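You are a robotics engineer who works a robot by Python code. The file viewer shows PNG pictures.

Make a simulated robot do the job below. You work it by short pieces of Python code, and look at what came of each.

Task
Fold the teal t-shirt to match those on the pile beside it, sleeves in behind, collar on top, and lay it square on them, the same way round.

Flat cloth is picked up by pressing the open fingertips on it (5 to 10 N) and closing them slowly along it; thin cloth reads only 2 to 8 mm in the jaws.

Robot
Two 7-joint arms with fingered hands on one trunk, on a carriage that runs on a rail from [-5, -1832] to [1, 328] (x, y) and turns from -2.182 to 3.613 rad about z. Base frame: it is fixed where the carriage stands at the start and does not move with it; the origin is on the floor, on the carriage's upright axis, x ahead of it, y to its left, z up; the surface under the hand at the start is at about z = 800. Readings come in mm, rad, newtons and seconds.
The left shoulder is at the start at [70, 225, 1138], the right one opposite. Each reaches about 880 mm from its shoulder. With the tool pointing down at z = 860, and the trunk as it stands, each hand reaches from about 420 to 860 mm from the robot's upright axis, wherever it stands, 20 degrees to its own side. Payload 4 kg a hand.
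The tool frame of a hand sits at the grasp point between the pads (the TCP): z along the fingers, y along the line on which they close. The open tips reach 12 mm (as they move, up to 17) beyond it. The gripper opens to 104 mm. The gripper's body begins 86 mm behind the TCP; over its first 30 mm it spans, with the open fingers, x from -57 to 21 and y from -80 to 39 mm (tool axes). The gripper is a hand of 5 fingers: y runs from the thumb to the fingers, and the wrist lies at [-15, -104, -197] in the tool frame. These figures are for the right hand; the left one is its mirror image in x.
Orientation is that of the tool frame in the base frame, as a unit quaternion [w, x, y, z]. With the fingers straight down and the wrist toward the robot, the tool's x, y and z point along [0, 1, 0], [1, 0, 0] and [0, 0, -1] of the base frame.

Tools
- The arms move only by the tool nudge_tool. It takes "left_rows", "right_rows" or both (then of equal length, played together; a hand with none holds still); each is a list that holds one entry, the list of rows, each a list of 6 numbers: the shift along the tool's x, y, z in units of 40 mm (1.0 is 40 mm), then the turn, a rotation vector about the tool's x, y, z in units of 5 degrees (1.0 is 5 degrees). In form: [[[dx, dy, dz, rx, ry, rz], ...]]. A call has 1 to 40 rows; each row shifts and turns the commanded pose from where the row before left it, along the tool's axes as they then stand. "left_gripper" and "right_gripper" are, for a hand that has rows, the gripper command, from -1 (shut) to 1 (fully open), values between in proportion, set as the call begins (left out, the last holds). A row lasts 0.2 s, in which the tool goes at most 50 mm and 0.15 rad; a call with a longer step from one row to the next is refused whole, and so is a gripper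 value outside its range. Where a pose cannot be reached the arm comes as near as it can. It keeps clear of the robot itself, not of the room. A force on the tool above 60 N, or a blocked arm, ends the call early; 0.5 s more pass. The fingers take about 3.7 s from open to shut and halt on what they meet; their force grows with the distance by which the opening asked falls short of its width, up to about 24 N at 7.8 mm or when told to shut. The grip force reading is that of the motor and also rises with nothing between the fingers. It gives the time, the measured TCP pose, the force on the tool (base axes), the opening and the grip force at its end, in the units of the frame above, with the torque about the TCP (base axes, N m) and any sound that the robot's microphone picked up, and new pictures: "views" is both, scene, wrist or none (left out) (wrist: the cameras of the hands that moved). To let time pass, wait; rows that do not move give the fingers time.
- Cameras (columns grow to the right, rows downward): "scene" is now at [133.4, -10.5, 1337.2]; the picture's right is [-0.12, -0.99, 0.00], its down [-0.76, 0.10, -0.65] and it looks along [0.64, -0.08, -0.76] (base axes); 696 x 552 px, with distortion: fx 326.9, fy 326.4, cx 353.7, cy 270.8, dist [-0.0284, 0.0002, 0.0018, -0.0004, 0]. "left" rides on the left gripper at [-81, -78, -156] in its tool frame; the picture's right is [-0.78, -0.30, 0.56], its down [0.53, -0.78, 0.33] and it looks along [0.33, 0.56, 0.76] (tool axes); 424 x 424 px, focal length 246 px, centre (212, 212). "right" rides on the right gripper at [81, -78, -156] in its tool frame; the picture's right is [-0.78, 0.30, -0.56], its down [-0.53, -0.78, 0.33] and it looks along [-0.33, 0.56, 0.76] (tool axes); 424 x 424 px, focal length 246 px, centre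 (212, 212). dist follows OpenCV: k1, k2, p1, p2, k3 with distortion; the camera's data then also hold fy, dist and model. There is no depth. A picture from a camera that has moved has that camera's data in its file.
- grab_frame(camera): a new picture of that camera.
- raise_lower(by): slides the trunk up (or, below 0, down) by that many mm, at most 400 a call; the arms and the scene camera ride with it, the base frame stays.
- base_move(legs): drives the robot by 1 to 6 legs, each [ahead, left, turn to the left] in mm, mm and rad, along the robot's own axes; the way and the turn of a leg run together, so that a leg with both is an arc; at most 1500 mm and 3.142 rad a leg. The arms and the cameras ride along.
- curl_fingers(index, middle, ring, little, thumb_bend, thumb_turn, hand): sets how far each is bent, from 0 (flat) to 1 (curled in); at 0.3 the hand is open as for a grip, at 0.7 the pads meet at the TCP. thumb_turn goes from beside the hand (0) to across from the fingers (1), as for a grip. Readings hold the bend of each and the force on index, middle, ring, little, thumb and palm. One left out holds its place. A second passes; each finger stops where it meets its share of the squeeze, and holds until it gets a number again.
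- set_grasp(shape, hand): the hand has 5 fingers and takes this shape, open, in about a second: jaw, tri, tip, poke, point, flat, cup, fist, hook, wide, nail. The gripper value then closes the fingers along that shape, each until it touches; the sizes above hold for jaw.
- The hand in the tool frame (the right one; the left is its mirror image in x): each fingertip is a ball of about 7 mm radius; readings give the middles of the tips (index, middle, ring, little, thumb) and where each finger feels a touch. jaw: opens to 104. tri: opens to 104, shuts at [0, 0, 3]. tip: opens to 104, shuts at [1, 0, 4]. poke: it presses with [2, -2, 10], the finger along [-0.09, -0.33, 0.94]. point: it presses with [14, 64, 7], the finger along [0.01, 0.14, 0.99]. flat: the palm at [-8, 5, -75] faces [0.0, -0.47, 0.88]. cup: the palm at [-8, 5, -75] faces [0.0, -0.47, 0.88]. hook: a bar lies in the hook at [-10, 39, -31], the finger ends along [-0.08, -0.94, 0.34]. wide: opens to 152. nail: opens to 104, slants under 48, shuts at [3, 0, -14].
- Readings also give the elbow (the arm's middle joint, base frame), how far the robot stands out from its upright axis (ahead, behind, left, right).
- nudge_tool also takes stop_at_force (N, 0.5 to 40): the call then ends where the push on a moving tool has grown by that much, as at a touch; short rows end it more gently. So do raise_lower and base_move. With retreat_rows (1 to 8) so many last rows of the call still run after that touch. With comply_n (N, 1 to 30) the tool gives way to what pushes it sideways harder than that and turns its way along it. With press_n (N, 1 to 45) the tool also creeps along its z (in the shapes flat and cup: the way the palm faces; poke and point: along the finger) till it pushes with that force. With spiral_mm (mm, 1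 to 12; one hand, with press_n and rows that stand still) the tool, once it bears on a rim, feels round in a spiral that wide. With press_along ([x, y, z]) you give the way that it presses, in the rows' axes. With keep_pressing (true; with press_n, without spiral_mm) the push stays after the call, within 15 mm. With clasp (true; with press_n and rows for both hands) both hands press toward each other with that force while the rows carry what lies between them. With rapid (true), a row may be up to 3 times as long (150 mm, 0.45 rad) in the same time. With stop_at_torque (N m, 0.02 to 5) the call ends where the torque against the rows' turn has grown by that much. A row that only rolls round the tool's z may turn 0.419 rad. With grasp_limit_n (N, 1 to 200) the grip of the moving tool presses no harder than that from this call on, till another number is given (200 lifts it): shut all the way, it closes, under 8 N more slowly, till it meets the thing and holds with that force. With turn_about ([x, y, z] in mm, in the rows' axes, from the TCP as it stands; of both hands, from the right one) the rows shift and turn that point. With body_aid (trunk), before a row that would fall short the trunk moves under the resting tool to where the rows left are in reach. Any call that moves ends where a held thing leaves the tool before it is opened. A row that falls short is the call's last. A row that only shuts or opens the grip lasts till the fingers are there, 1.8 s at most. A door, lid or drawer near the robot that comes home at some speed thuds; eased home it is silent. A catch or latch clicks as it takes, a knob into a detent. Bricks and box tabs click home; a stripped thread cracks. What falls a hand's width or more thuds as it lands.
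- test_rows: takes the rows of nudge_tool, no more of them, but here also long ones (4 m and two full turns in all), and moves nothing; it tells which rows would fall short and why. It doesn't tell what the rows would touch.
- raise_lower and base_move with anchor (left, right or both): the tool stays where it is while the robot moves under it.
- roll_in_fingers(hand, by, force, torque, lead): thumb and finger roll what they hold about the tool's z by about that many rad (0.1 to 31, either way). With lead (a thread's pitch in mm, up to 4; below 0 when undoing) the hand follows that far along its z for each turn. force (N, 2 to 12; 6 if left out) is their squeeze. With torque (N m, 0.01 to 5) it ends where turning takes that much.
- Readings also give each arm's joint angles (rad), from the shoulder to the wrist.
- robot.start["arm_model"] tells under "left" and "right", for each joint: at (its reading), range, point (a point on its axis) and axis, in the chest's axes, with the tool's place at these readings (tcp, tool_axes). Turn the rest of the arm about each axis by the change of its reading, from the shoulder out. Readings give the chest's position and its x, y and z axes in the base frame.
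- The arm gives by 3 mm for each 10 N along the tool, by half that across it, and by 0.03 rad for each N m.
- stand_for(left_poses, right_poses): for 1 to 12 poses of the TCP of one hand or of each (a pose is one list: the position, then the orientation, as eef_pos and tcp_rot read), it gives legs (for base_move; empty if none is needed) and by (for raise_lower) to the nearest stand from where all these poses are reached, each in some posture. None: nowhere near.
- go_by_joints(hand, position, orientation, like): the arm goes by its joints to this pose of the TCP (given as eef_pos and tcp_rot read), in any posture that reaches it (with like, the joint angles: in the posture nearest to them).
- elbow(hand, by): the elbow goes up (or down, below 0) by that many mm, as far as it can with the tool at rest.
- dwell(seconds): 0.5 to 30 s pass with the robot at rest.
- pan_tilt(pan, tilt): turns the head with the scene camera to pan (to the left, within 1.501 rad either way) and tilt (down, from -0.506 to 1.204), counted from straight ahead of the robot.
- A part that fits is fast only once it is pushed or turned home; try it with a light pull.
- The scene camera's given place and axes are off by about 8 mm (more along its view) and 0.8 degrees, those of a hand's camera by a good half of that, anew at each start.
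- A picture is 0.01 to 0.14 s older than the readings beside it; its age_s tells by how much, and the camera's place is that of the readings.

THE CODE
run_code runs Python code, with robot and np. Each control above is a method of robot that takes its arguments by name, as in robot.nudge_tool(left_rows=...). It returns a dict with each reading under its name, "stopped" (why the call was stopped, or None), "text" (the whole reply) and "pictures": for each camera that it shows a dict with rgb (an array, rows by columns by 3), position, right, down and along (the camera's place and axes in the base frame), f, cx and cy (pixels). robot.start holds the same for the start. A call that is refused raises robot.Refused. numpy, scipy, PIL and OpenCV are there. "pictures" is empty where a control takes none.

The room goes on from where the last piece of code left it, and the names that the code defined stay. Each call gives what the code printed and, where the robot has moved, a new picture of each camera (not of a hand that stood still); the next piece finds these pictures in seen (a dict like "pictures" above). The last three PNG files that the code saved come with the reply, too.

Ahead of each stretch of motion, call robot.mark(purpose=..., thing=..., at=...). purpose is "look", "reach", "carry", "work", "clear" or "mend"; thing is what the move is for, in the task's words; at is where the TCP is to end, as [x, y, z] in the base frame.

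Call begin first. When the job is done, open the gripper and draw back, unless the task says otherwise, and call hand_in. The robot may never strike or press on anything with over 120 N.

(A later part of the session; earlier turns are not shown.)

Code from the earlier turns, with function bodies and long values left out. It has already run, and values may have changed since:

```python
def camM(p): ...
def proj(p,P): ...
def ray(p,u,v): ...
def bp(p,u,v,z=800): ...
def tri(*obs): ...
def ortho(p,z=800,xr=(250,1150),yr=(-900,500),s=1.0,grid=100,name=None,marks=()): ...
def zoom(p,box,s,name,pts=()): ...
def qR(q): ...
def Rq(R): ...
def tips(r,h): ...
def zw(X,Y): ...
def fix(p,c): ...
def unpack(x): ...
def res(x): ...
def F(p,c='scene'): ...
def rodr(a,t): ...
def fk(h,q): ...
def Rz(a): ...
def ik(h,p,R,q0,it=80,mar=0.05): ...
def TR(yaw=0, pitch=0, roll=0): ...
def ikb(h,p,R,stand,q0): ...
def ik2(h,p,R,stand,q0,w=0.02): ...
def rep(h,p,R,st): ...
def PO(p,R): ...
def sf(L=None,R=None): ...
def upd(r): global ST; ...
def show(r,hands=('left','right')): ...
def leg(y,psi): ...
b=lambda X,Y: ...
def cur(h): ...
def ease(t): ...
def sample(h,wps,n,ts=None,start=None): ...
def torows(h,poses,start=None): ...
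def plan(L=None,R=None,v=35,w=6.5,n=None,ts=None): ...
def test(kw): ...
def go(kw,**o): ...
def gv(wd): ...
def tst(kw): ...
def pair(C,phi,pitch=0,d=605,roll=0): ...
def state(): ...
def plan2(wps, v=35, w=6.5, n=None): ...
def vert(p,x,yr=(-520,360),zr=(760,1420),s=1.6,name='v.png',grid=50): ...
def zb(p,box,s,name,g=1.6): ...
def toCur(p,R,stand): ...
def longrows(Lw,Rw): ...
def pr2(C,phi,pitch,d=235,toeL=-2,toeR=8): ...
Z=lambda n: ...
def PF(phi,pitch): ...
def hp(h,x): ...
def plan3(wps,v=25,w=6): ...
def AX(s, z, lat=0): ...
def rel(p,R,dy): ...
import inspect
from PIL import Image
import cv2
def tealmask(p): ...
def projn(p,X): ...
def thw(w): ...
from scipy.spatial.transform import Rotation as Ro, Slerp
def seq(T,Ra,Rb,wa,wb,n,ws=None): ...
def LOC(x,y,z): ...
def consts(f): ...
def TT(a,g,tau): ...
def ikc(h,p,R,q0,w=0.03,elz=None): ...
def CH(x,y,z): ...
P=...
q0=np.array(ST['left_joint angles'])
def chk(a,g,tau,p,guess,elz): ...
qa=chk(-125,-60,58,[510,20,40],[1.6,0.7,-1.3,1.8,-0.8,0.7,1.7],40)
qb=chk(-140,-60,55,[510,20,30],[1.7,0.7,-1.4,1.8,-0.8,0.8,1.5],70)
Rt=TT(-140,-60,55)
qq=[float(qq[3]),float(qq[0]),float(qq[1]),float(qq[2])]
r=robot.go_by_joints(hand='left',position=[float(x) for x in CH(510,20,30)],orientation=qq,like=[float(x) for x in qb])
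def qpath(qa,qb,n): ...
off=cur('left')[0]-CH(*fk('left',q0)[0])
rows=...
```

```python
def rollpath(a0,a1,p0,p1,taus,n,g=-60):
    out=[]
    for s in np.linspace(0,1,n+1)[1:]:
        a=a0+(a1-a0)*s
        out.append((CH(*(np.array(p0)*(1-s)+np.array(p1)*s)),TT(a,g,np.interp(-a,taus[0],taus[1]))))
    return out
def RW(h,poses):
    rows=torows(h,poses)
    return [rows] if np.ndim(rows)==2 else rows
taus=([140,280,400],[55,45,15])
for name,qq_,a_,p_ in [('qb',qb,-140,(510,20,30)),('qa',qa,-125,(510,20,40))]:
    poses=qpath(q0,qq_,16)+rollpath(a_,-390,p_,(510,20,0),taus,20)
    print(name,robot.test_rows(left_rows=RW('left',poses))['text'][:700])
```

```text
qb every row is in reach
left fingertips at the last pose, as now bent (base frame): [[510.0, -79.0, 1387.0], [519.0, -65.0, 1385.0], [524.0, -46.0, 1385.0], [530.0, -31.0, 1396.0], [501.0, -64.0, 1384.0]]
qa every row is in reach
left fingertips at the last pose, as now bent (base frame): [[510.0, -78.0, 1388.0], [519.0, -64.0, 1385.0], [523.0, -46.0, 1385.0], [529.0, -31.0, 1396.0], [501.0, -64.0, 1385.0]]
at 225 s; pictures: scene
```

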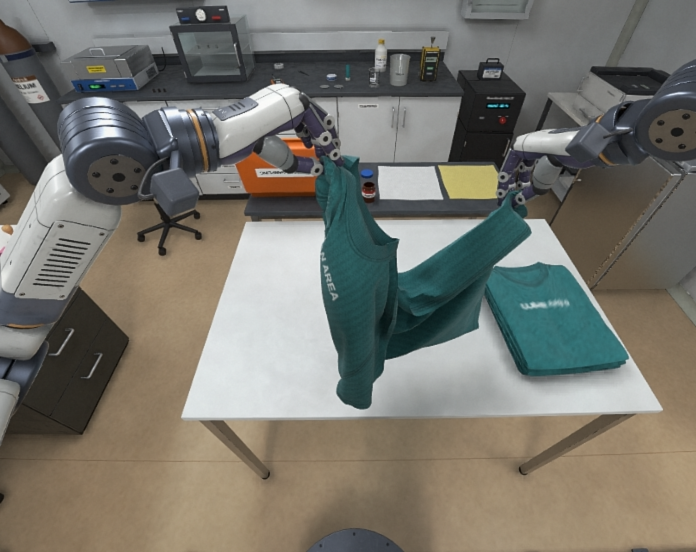

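```python
poses=qpath(q0,qb,17)
rows=[list(map(float,x)) for x in RW('left',poses)[0]]
A=np.array(rows); print(np.linalg.norm(A[:,:3],axis=1).max()*40,np.radians(np.linalg.norm(A[:,3:],axis=1).max()*5))
roll=[[0,0,0,0,0,2.5]]*11+[[0,0,0,0,0,1.5],[0,0,0,0,0,1.0]]
rows1=rows+roll
pe,Re=poses[-1]; Re2=Re@Ro.from_rotvec([0,0,np.radians(150)]).as_matrix()
print(np.round(Re2-TT(-290,-60,55),2))
rest=torows('left',rollpath(-290,-390,(510,20,30),(510,20,0),([290,400],[55,15]),9),start=(pe,Re2))
rest=rest if np.ndim(rest)==2 else rest[0]
t=robot.test_rows(left_rows=[rows1+[list(map(float,x)) for x in rest]])['text']; print(t[:300])
if 'every' in t:
    r=go({'left_rows':[rows1]},views='both'); print(r['left_elbow'])
    P={c:robot.grab_frame(camera=c)['pictures'][c] for c in ['scene']}
    zb(P['scene'],(250,80,600,430),3,'zs.png',g=1.7)
```

```text
33.68262877024649 0.1542857406671609
[[-0. -0.  0.]
 [-0.  0.  0.]
 [-0.  0. -0.]]
every row is in reach
left fingertips at the last pose, as now bent (base frame): [[509.0, -78.0, 1388.0], [519.0, -65.0, 1385.0], [523.0, -46.0, 1385.0], [529.0, -31.0, 1395.0], [501.0, -64.0, 1384.0]]
Traceback (most recent call last):
  File "code90", line 13, in <module>
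    r=go({'left_rows':[rows1]},views='both'); print(r['left_elbow'])
  File "code12", line 39, in go
    r=upd(robot.nudge_tool(**kw,**o)); show(r,[k[:-5] for k in kw]); return r
          ~~~~~~~~~~~~~~~~^^^^^^^^^^
Refused: row 17 steps farther than a row can; nothing moved
at 225 s; pictures: scene
```

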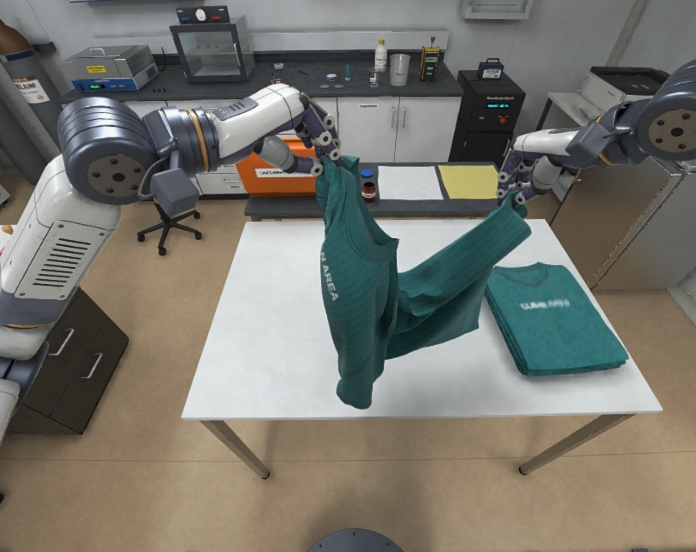

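```python
poses=qpath(q0,qb,18)
rows=[list(map(float,x)) for x in RW('left',poses)[0]]
A=np.array(rows); print(np.linalg.norm(A[:,:3],axis=1).max()*40,np.radians(np.linalg.norm(A[:,3:],axis=1).max()*5))
rows1=rows+roll
t=robot.test_rows(left_rows=[rows1+[list(map(float,x)) for x in rest]])['text']; print(t[:300])
if 'every' in t:
    r=go({'left_rows':[rows1]},views='both'); print(r['left_elbow'])
    P={c:robot.grab_frame(camera=c)['pictures'][c] for c in ['scene']}
    zb(P['scene'],(250,80,600,430),3,'zs.png',g=1.7)
```

```text
31.915235750109616 0.1458761097214751
every row is in reach
left fingertips at the last pose, as now bent (base frame): [[510.0, -78.0, 1388.0], [519.0, -64.0, 1385.0], [524.0, -46.0, 1385.0], [530.0, -31.0, 1395.0], [501.0, -64.0, 1384.0]]
t 232.6 stopped: None base [-4.5, -92.8, 0.005] chest [-0.5, -89.9, 1390.9]
  left [509.4, -66.4, 1420.7] F [1.1, 1.2, -1.4] w 0.0 gf 24.2 ff [0.0, 0.1, 0.0, 0.0, 0.0, 0.0] q [ 2.26  0.6  -1.71  2.05 -1.6   1.31 -0.19]
[294.0, 313.0, 1574.0]
at 233 s; pictures: scene, left, zs.png
```

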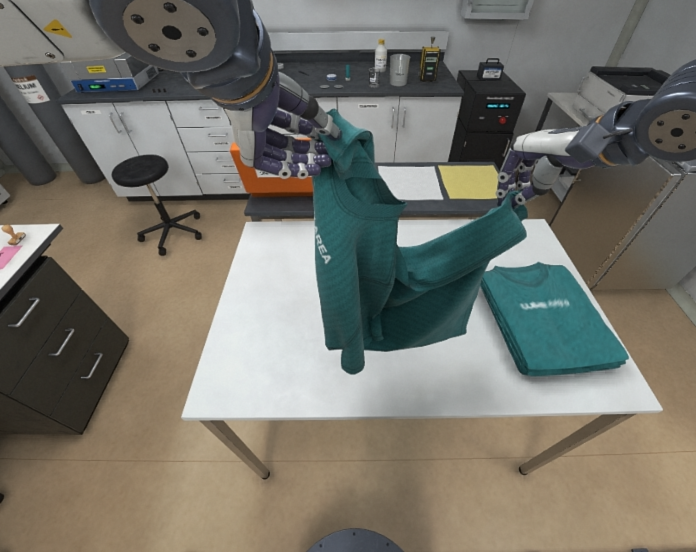

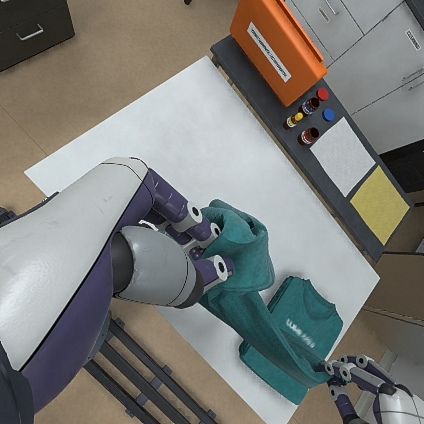

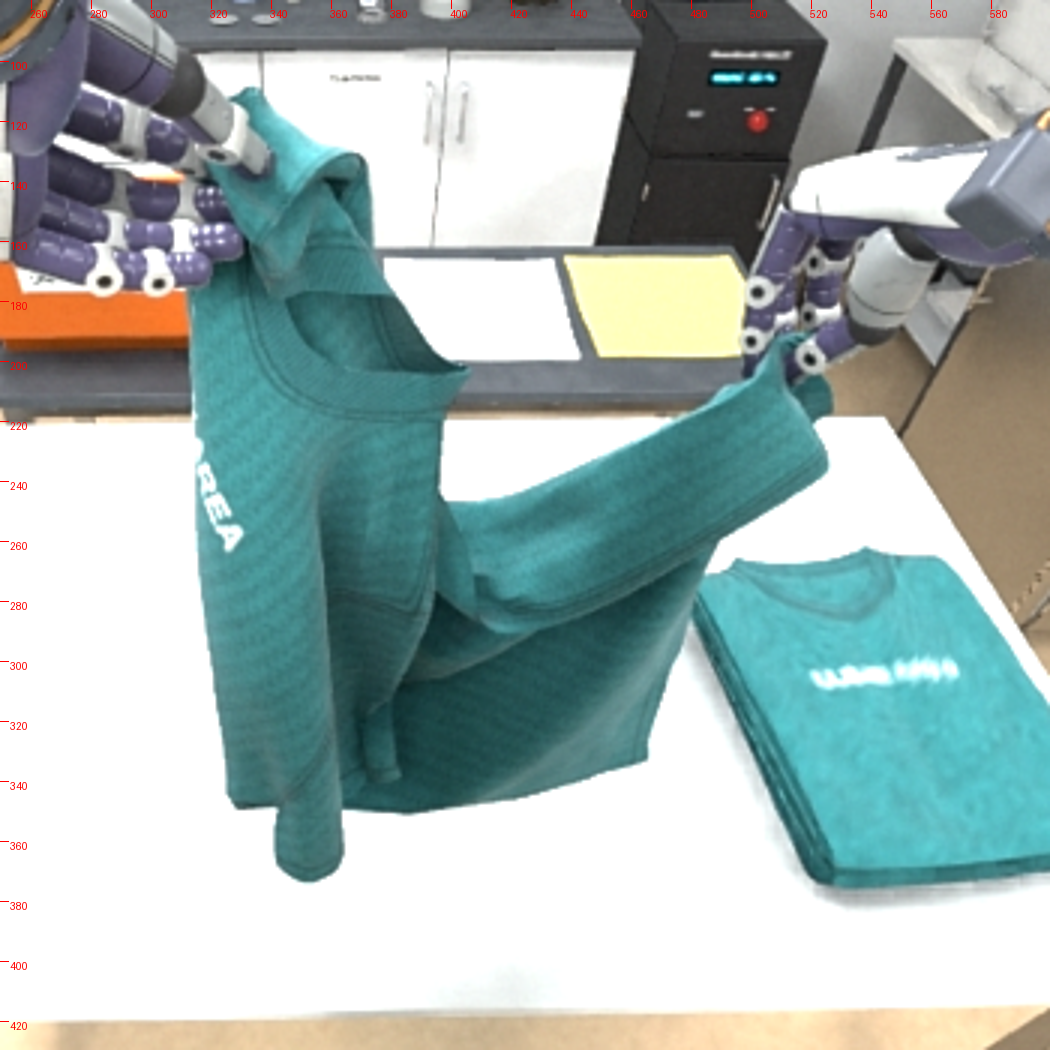

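```python
poses=rollpath(-290,-395,(510,23,30),(510,40,10),([290,395],[55,12]),15)
kw={'left_rows':[[list(map(float,x)) for x in RW('left',poses)[0]]]}
A=np.array(kw['left_rows'][0]); print(np.linalg.norm(A[:,:3],axis=1).max()*40,np.radians(np.linalg.norm(A[:,3:],axis=1).max()*5))
t=tst(kw); print(t)
if 'every' in t:
    r=go(kw,views='both'); print(r['left_elbow'])
    P={c:robot.grab_frame(camera=c)['pictures'][c] for c in ['scene','right']}
    zb(P['scene'],(250,80,600,430),3,'zs.png',g=1.7)
    zb(P['right'],(0,0,260,400),3,'zr.png',g=1.7)
```

```text
1.7499206331210115 0.1320091557963058
every row is in reach
t 236.7 stopped: None base [-4.5, -92.8, 0.005] chest [0.1, -89.9, 1391.1]
  left [509.8, -50.1, 1400.7] F [0.0, -0.3, -1.1] w 0.0 gf 24.0 ff [0.1, 0.0, 0.1, 0.0, 0.0, 0.1] q [ 2.24  0.72 -1.79  1.98 -1.51  0.88 -2.35]
[280.0, 347.0, 1553.0]
at 238 s; pictures: scene, left, zs.png, zr.png
```

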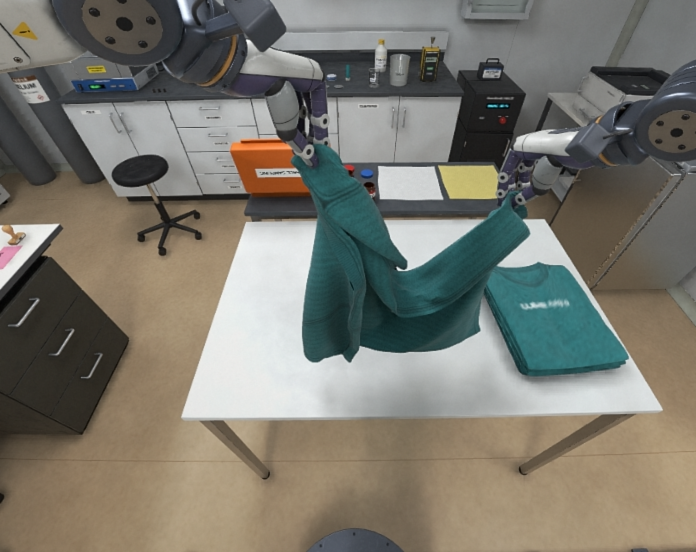

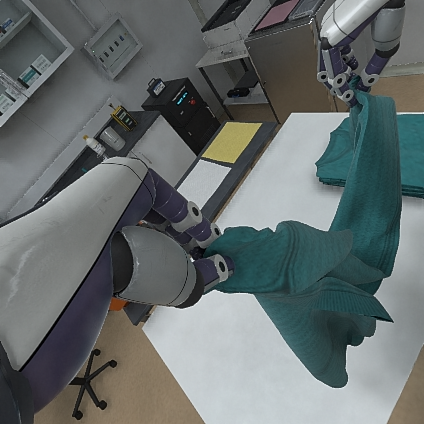

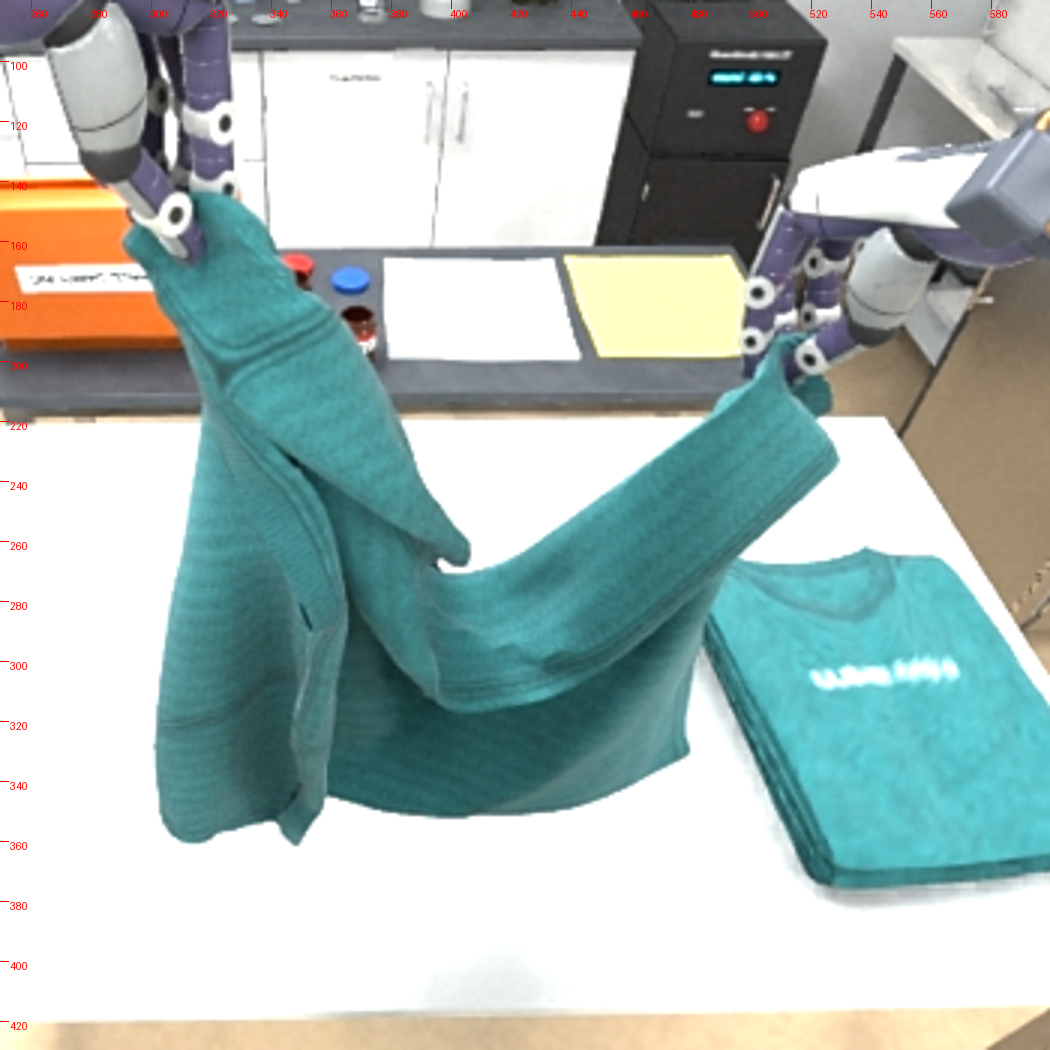

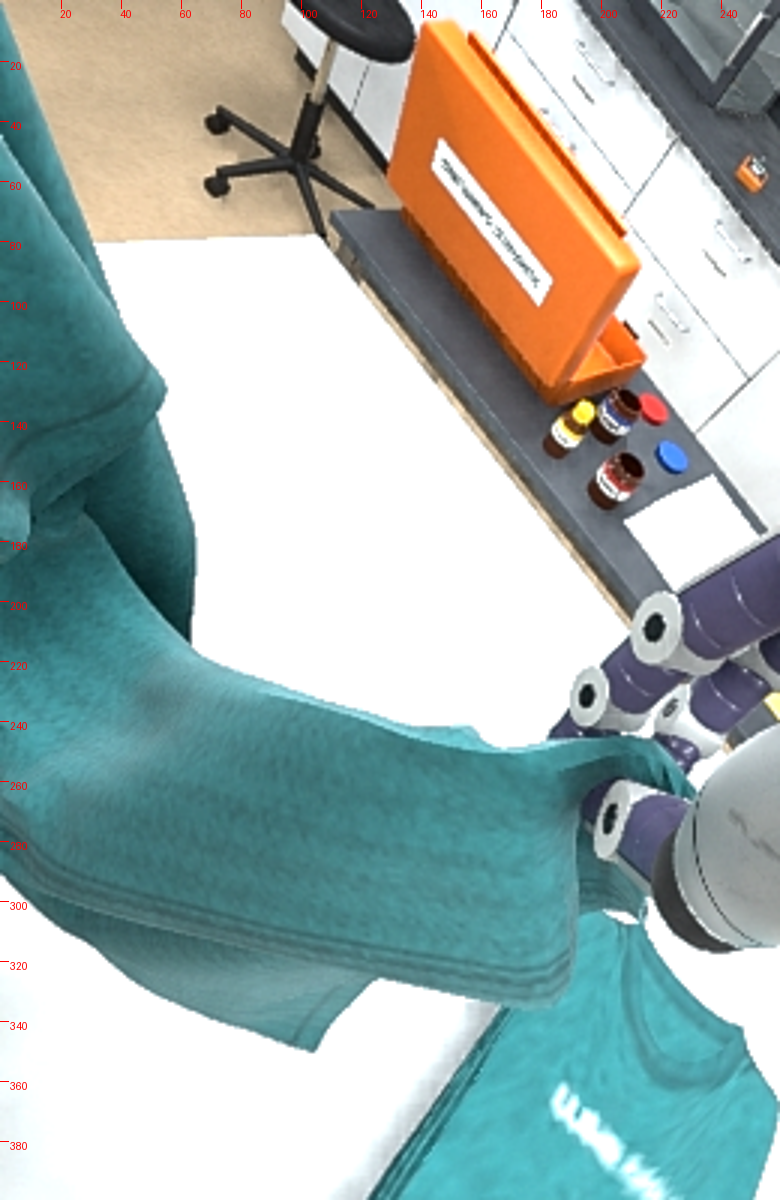

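```python
Lw=[(CH(515,170,-5),TR(-20,22,0)),(CH(515,292,-40),TR(0,24,0))]
Rw=[(CH(530,-272,-65),TR(12,16,0)),(CH(515,-292,-44),TR(0,20,0))]
kw=plan(L=Lw,R=Rw,v=26,w=6)
t=tst(kw); print(t,len(kw['left_rows'][0]))
if 'every' in t:
    robot.mark(purpose='mend',thing='teal t-shirt: stretch its side fold line between the hands',at=list(Lw[-1][0]))
    r=go(kw,views='both'); print(r['left_elbow'])
    P={c:robot.grab_frame(camera=c)['pictures'][c] for c in ['scene']}
    zb(P['scene'],(70,130,620,430),2.4,'zs.png',g=1.7)
```

```text
every row is in reach 14
t 241.7 stopped: None base [-4.5, -92.8, 0.005] chest [-0.2, -89.9, 1389.9]
  left [514.4, 202.4, 1350.7] F [-1.0, -1.2, -1.0] w 0.0 gf 24.1 ff [0.0, 0.1, 0.0, 0.0, 0.0, 0.0] q [ 2.28  1.36 -1.96  2.33 -2.17  1.11 -2.02]
  right [514.1, -381.3, 1346.9] F [0.1, -0.5, 0.7] w 0.0 gf 23.7 ff [0.1, 0.0, 0.1, 0.0, 0.0, 0.0] q [ 1.74  1.35 -1.36  2.3   1.03 -1.26  1.01]
[140.0, 464.0, 1442.0]
Traceback (most recent call last):
  File "code93", line 10, in <module>
    zb(P['scene'],(70,130,620,430),2.4,'zs.png',g=1.7)
    ~~^^^^^^^^^^^^^^^^^^^^^^^^^^^^^^^^^^^^^^^^^^^^^^^^
  File "code31", line 4, in zb
    q=dict(p);q['rgb']=np.clip(p['rgb'].astype(float)*g,0,255).astype(np.uint8);zoom(q,box,s,name)
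                                                                                ~~~~^^^^^^^^^^^^^^
  File "code3", line 5, in zoom
    im=Image.fromarray(p['rgb']).crop(box); im=im.resize((im.width*s,im.height*s),Image.BICUBIC)
                                               ~~~~~~~~~^^^^^^^^^^^^^^^^^^^^^^^^^^^^^^^^^^^^^^^^
TypeError: 'float' object cannot be interpreted as an integer
at 243 s; pictures: scene, right, left
```

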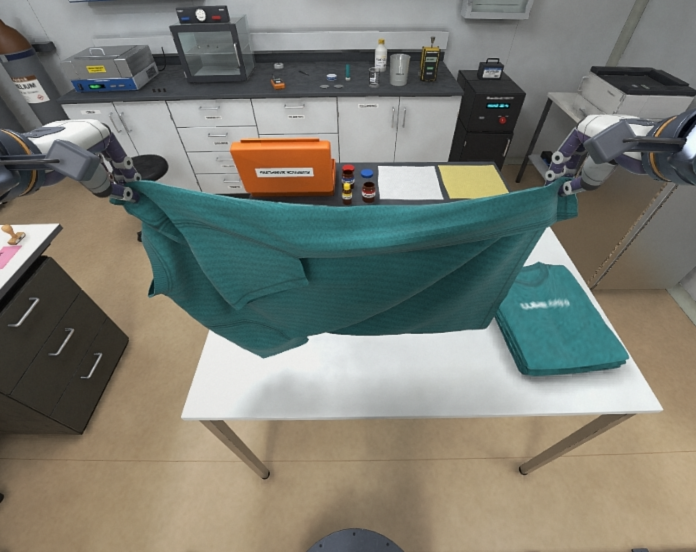

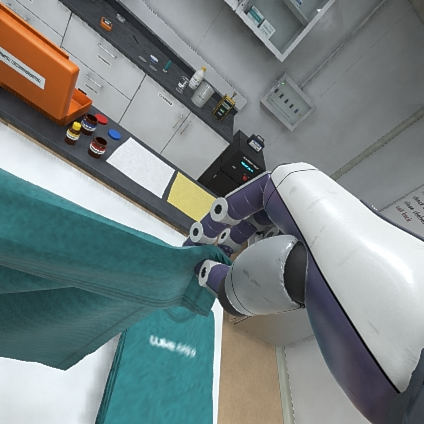

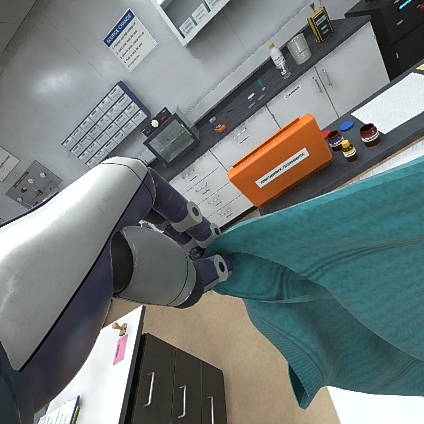

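```python
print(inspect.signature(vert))
P={c:robot.grab_frame(camera=c)['pictures'][c] for c in ['scene','left','right']}
ps,pl,pr=F(P['scene']),F(P['left'],'left'),F(P['right'],'right')
def vplane(p,x,yr,zr,s,name,grid=50,g=1.6):
    ys=np.arange(yr[1],yr[0],-1/s); zs=np.arange(zr[1],zr[0],-1/s)
    Y,Zz=np.meshgrid(ys,zs); X=np.stack([np.full_like(Y,x),Y,Zz],-1).reshape(-1,3)
    u,v,d=projn(p,X)
    im=cv2.remap(np.clip(p['rgb'].astype(np.float32)*g,0,255).astype(np.uint8),u.reshape(Y.shape).astype(np.float32),v.reshape(Y.shape).astype(np.float32),cv2.INTER_CUBIC)
    im=np.ascontiguousarray(im)
    for y in range(int(np.ceil(yr[0]/grid))*grid,yr[1],grid):
        c=int((yr[1]-y)*s); ov=im.copy(); cv2.line(ov,(c,0),(c,im.shape[0]),(255,0,0),1); im=cv2.addWeighted(ov,0.35,im,0.65,0); cv2.putText(im,str(y),(c+2,12),0,0.4,(255,0,0))
    for z in range(int(np.ceil(zr[0]/grid))*grid,zr[1],grid):
        c=int((zr[1]-z)*s); ov=im.copy(); cv2.line(ov,(0,c),(im.shape[1],c),(255,0,0),1); im=cv2.addWeighted(ov,0.35,im,0.65,0); cv2.putText(im,str(z),(2,c-2),0,0.4,(255,0,0))
    Image.fromarray(im).save(name)
vplane(ps,515,(-460,330),(760,1400),1.6,'v.png')
zb(P['left'],(170,130,424,424),4,'zl.png',g=1.8)
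zb(P['right'],(0,130,260,424),4,'zr.png',g=1.6)
```

```text
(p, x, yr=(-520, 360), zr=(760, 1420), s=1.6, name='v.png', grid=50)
at 243 s; pictures: v.png, zl.png, zr.png
```

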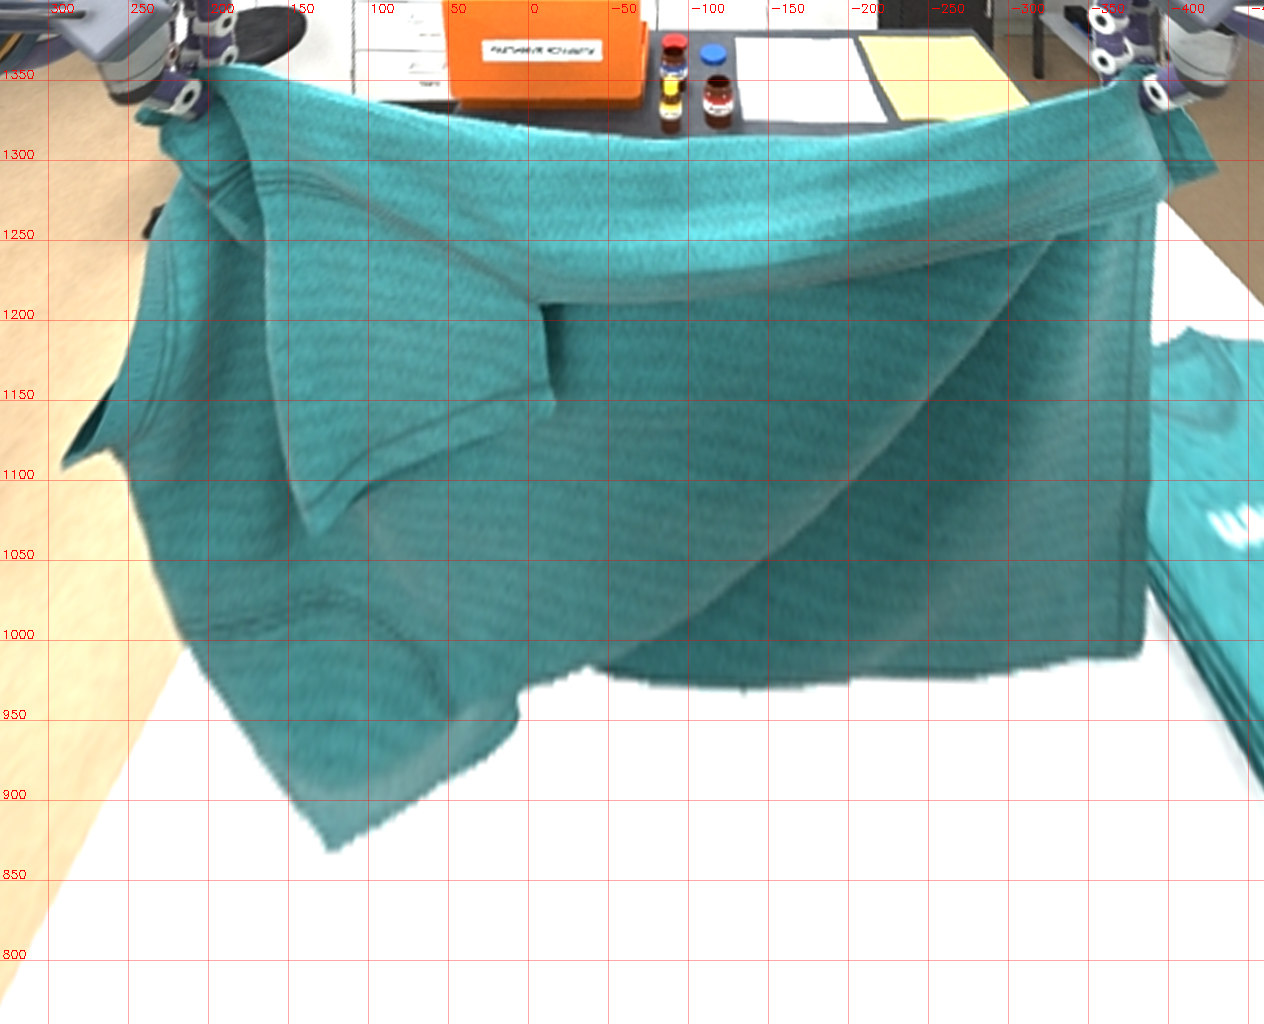

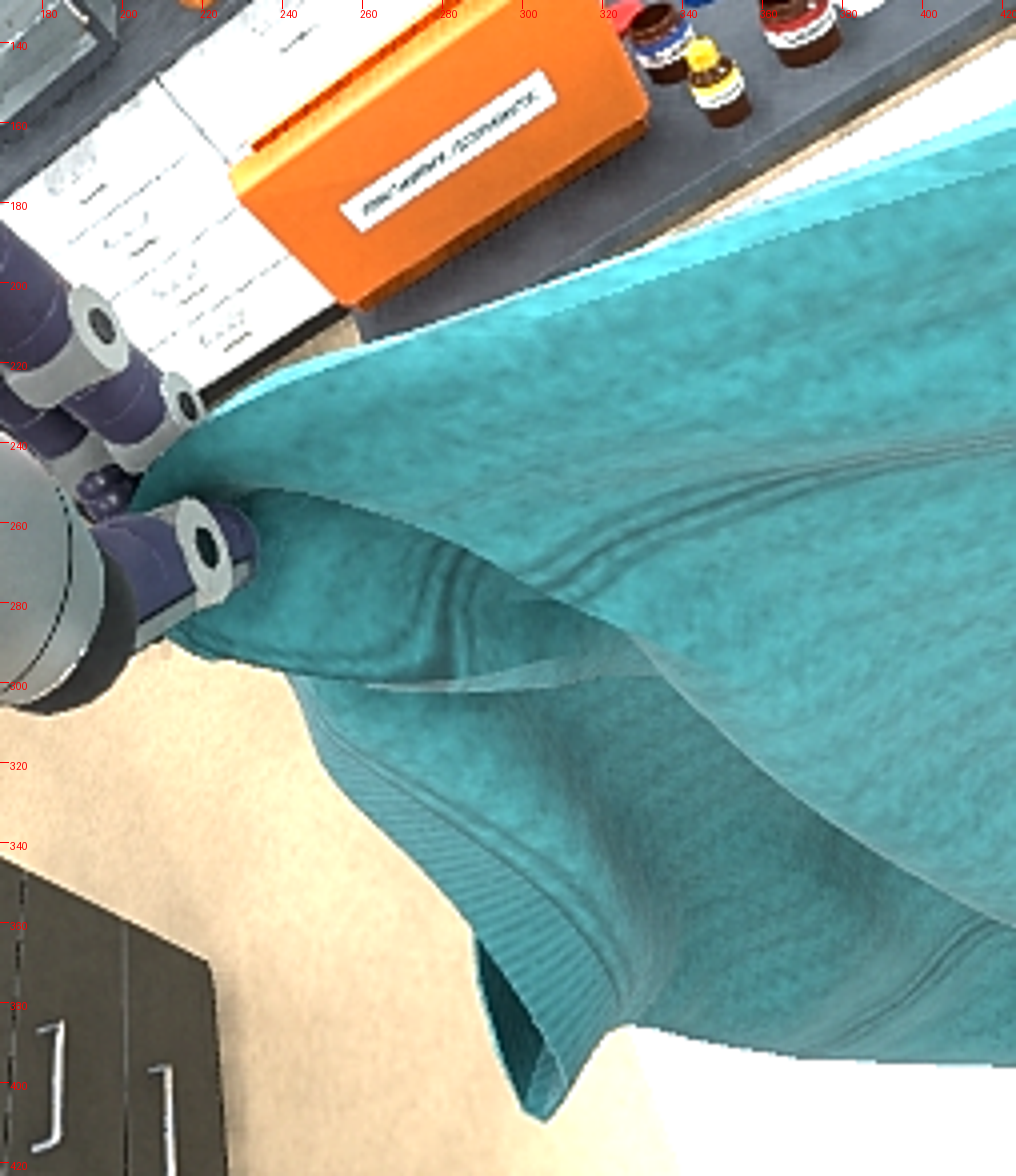

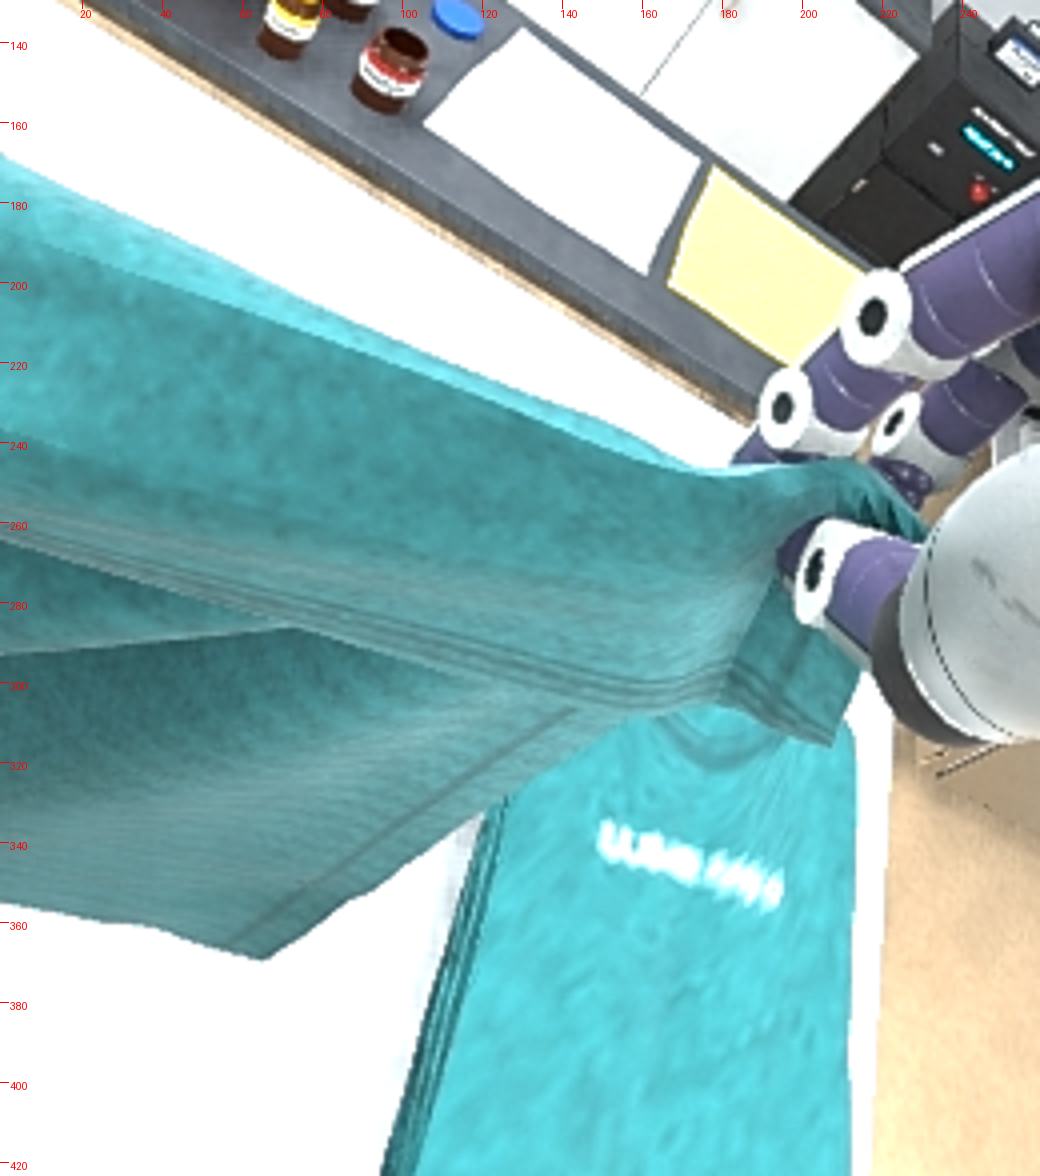

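```python
YC=-92; D=599
def C(x,z): return np.array([x,YC,z],float)
full=[(C(470,1315),0,16,D),(C(520,1262),0,16,D),(C(750,1062),0,22,D),(C(815,1071),0,28,D),(C(750,1075),0,29,D),(C(680,1050),0,30,D),(C(620,1012),0,30,D),(C(565,960),0,30,D),(C(540,915),0,30,D),(C(502,836),0,33,D),(C(497,833),0,35,D)]
Lw=[pair(*w)[0] for w in full]; Rw=[pair(*w)[1] for w in full]
print(Lw[0])
lr=longrows(Lw,Rw); print(tst(lr))
kw=plan2(full[:1],v=14)
t=tst(kw); print(t,len(kw['left_rows'][0]))
if 'every' in t:
    robot.mark(purpose='work',thing='teal t-shirt: lay it down over its far side flap',at=list(Lw[0][0]))
    r=go(kw,views='scene')
    P={c:robot.grab_frame(camera=c)['pictures'][c] for c in ['scene']}
    vplane(F(P['scene']),470,(-460,330),(760,1400),1.6,'v.png')
```

```text
(array([ 470. ,  207.5, 1315. ]), array([[ 0.   ,  0.961,  0.276],
       [ 1.   ,  0.   ,  0.   ],
       [ 0.   ,  0.276, -0.961]]))
left hand would fall short: row 5, 6, 7, 8, 9, 10, 11 (row 5: joint 5 at its end (1 is at the shoulder); short by 9.0 mm and 0.0 rad; another posture of the arm reaches the last pose; with body_aid the robot looks for a place from which the rows are in reach)
every row is in reach 6
t 245.1 stopped: None base [-4.5, -92.8, 0.005] chest [-0.3, -89.8, 1389.9]
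  left [470.2, 207.7, 1315.2] F [-0.5, -1.4, -1.2] w 0.0 gf 23.9 ff [0.1, 0.0, 0.0, 0.0, 0.1, 0.0] q [ 2.26  1.44 -1.95  2.4  -2.06  1.19 -2.09]
  right [469.5, -391.2, 1314.7] F [0.1, 0.0, 0.3] w 0.0 gf 24.1 ff [0.0, 0.0, 0.0, 0.0, 0.0, 0.1] q [ 1.71  1.48 -1.36  2.41  1.08 -1.25  1.01]
at 246 s; pictures: scene, right, left, v.png
```

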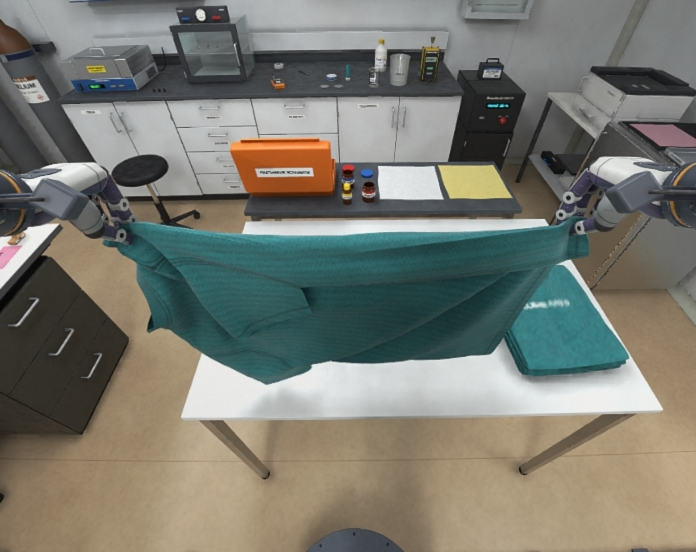

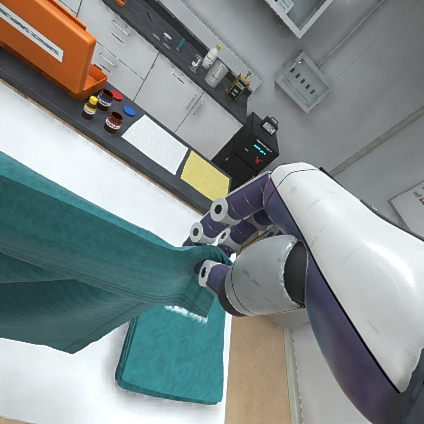

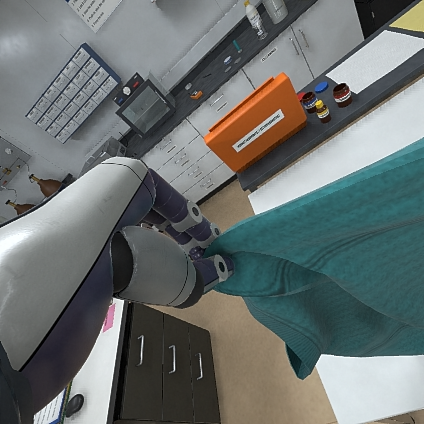

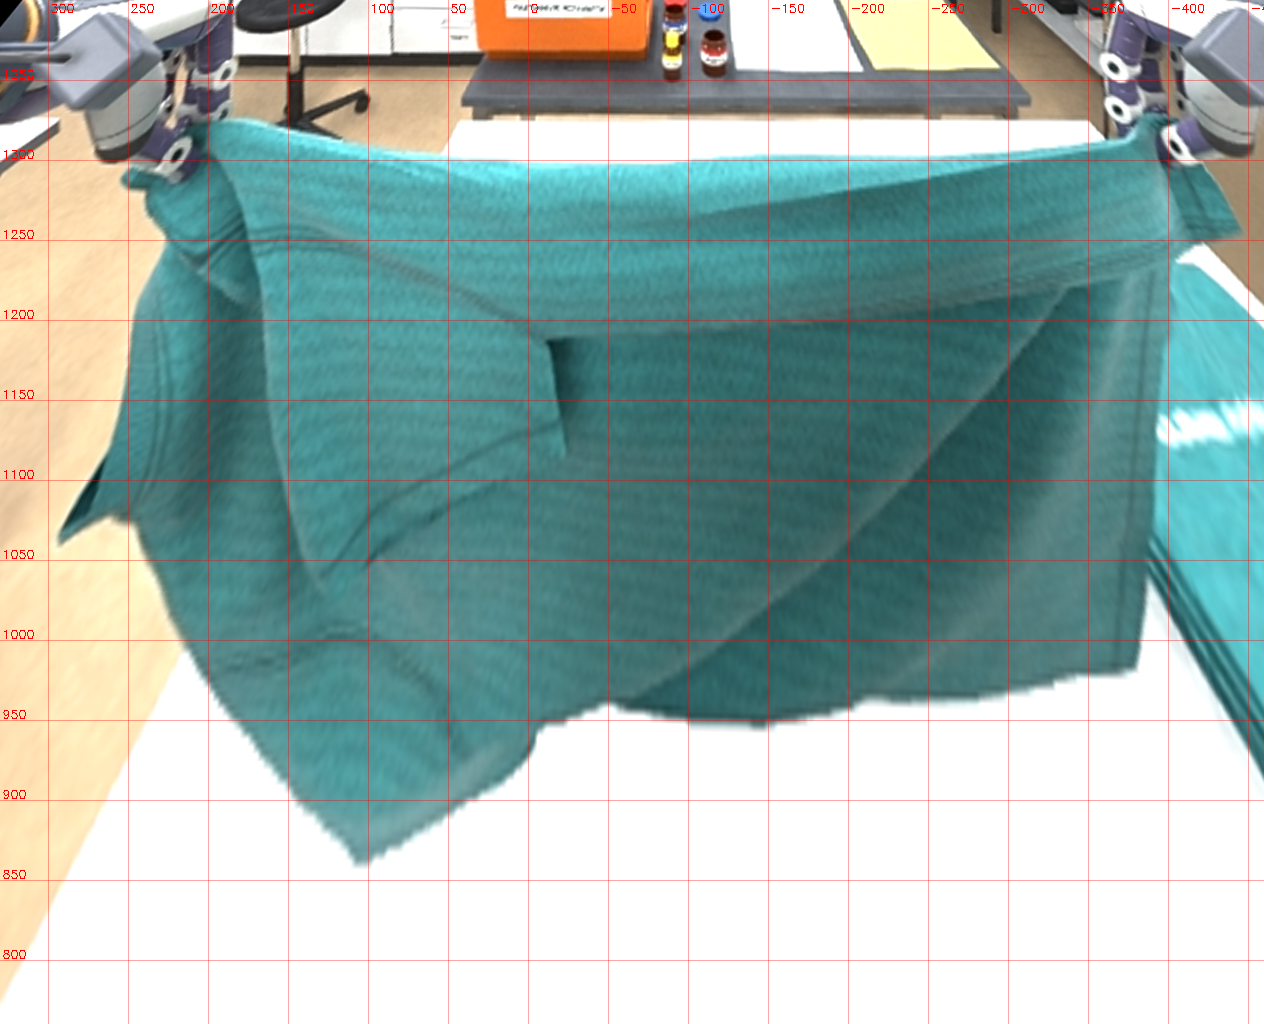

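```python
def testpath(path,dz=0,pre=None):
    Lw=[pair(*w)[0] for w in path]; Rw=[pair(*w)[1] for w in path]
    Lw=[(p+[0,0,dz],R) for p,R in Lw]; Rw=[(p+[0,0,dz],R) for p,R in Rw]
    return tst(longrows(Lw,Rw))[:230]
xz=[(520,1262),(750,1062),(815,1071),(750,1075),(680,1050),(620,1012),(565,960),(540,915),(502,836),(497,833)]
for name,pit in [('orig',[16,22,28,29,30,30,30,30,33,35]),('low',[16,16,20,16,14,14,16,20,30,35]),('low2',[12,12,16,10,8,8,10,12,20,25])]:
    for dz in [0,80,160,240]:
        path=[(C(x,z),0,p_,D) for (x,z),p_ in zip(xz,pit)]
        if dz: path=path[1:]
        print(name,dz,testpath(path,dz))
```

```text
orig 0 left hand would fall short: row 5, 6, 7, 8, 9, 10 (row 5: joint 5, 7 at its end (1 is at the shoulder); short by 62.0 mm and 0.017 rad; another posture of the arm reaches the last pose; with body_aid the robot looks for a place fr
orig 80 left hand would fall short: row 4, 5, 6, 7, 8, 9 (row 4: joint 5 at its end (1 is at the shoulder); short by 12.0 mm and 0.0 rad; another posture of the arm reaches the last pose; with body_aid the robot looks for a place from whi
orig 160 left hand would fall short: row 6, 7, 8, 9 (row 6: joint 5, 7 at its end (1 is at the shoulder); short by 37.0 mm and 0.0 rad; another posture of the arm reaches the last pose; with body_aid the robot looks for a place from which 
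orig 240 left hand would fall short: row 8, 9 (row 8: joint 5, 7 at its end (1 is at the shoulder); short by 11.0 mm and 0.017 rad; another posture of the arm reaches the last pose; with body_aid the robot looks for a place from which the 
low 0 left hand would fall short: row 7, 8, 9, 10 (row 7: joint 5 at its end (1 is at the shoulder); short by 43.0 mm and 0.017 rad; another posture of the arm reaches the last pose; with body_aid the robot looks for a place from which 
low 80 left hand would fall short: row 7, 8, 9 (row 7: joint 5 at its end (1 is at the shoulder); short by 41.0 mm and 0.052 rad; another posture of the arm reaches the last pose; with body_aid the robot looks for a place from which the 
low 160 left hand would fall short: row 8, 9 (row 8: joint 5 at its end (1 is at the shoulder); short by 82.0 mm and 0.157 rad; another posture of the arm reaches the last pose; with body_aid the robot looks for a place from which the row
low 240 left hand would fall short: row 9 (row 9: joint 5, 7 at its end (1 is at the shoulder); short by 3.0 mm and 0.052 rad; another posture of the arm reaches the last pose; with body_aid the robot looks for a place from which the rows
low2 0 left hand would fall short: row 8, 9, 10 (row 8: joint 5 at its end (1 is at the shoulder); short by 42.0 mm and 0.035 rad; another posture of the arm reaches the last pose; with body_aid the robot looks for a place from which the
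low2 80 left hand would fall short: row 8, 9 (row 8: joint 5 at its end (1 is at the shoulder); short by 84.0 mm and 0.14 rad; another posture of the arm reaches the last pose; with body_aid the robot looks for a place from which the rows
low2 160 left hand would fall short: row 8, 9 (row 8: joint 5 at its end (1 is at the shoulder); short by 43.0 mm and 0.07 rad; another posture of the arm reaches the last pose; with body_aid the robot looks for a place from which the rows
low2 240 every row is in reach
at 247 s; pictures: scene
```

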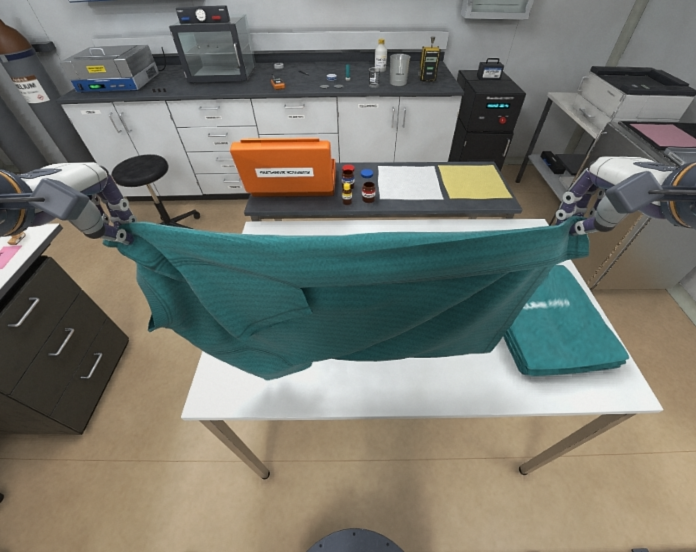

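```python
def LR(x,z,pit,yl=0,rl=0,d=None,dz=0,yc=None):
    d=D if d is None else d; yc=YC if yc is None else yc
    return (np.array([x,yc+d/2,z+dz],float),TR(yl,pit,rl)),(np.array([x,yc-d/2,z+dz],float),TR(0,pit,0))
def tp(path):
    W=[LR(*w) for w in path]
    t=tst(longrows([w[0] for w in W],[w[1] for w in W]))
    return t[:110]
pit=[16,22,28,29,30,30,30,30,33,35]
for dz in [0,230]:
  for yl,rl in [(8,0),(15,0),(22,0),(0,10),(0,-10),(10,10),(10,-10)]:
    path=[(x,z,p_,yl,rl,None,dz) for (x,z),p_ in zip(xz,pit)]
    if dz: path=path[1:]
    print(dz,yl,rl,tp(path))
```

```text
0 8 0 left hand would fall short: row 3, 4, 5, 6, 7, 8, 9, 10 (row 3: joint 5 at its end (1 is at the shoulder); sho
0 15 0 left hand would fall short: row 4, 5, 6, 7, 8, 9, 10 (row 4: joint 3, 5 at its end (1 is at the shoulder); sho
0 22 0 left hand would fall short: row 5, 6, 7, 8, 9, 10 (row 5: joint 3, 5 at its end (1 is at the shoulder); short 
0 0 10 left hand would fall short: row 3, 4, 5, 6, 7, 8, 9, 10 (row 3: joint 5 at its end (1 is at the shoulder); sho
0 0 -10 every row is in reach
0 10 10 left hand would fall short: row 5, 6, 7, 8, 9, 10 (row 5: joint 3, 5 at its end (1 is at the shoulder); short 
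0 10 -10 left hand would fall short: row 4, 5, 6, 7 (row 4: joint 5 at its end (1 is at the shoulder); short by 45.0 mm
230 8 0 left hand would fall short: row 6, 7, 8, 9 (row 6: joint 5 at its end (1 is at the shoulder); short by 43.0 mm
230 15 0 left hand would fall short: row 6, 7, 8, 9 (row 6: joint 3, 5 at its end (1 is at the shoulder); short by 25.0
230 22 0 left hand would fall short: row 7, 8, 9 (row 7: joint 3, 5 at its end (1 is at the shoulder); short by 27.0 mm
230 0 10 left hand would fall short: row 6, 7, 8, 9 (row 6: joint 5 at its end (1 is at the shoulder); short by 40.0 mm
230 0 -10 every row is in reach
230 10 10 left hand would fall short: row 7, 8, 9 (row 7: joint 3, 5 at its end (1 is at the shoulder); short by 51.0 mm
230 10 -10 every row is in reach
at 247 s; pictures: scene
```

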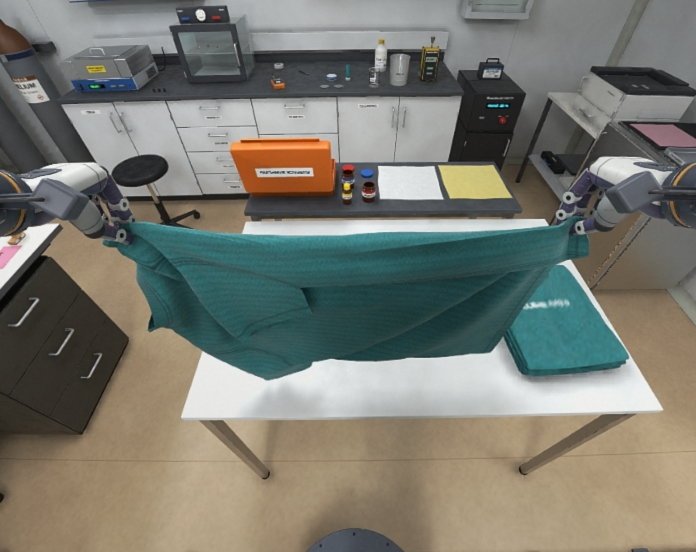

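```python
for yl,rl in [(0,-7),(0,-14),(-6,-12),(0,-18),(5,-14)]:
    path=[(x,z,p_,yl,rl,None,0) for (x,z),p_ in zip(xz,pit)]
    print(yl,rl,tp(path))
P={c:robot.grab_frame(camera=c)['pictures'][c] for c in ['scene','left','right']}
ps,pl,pr=F(P['scene']),F(P['left'],'left'),F(P['right'],'right')
zb(P['scene'],(100,280,560,400),3,'zs.png',g=1.3)
zb(P['right'],(0,250,240,424),4,'zr.png',g=1.4)
zb(P['left'],(220,250,424,424),4,'zl.png',g=1.4)
```

```text
0 -7 every row is in reach
0 -14 every row is in reach
-6 -12 every row is in reach
0 -18 every row is in reach
5 -14 every row is in reach
at 247 s; pictures: scene, zs.png, zr.png, zl.png
```

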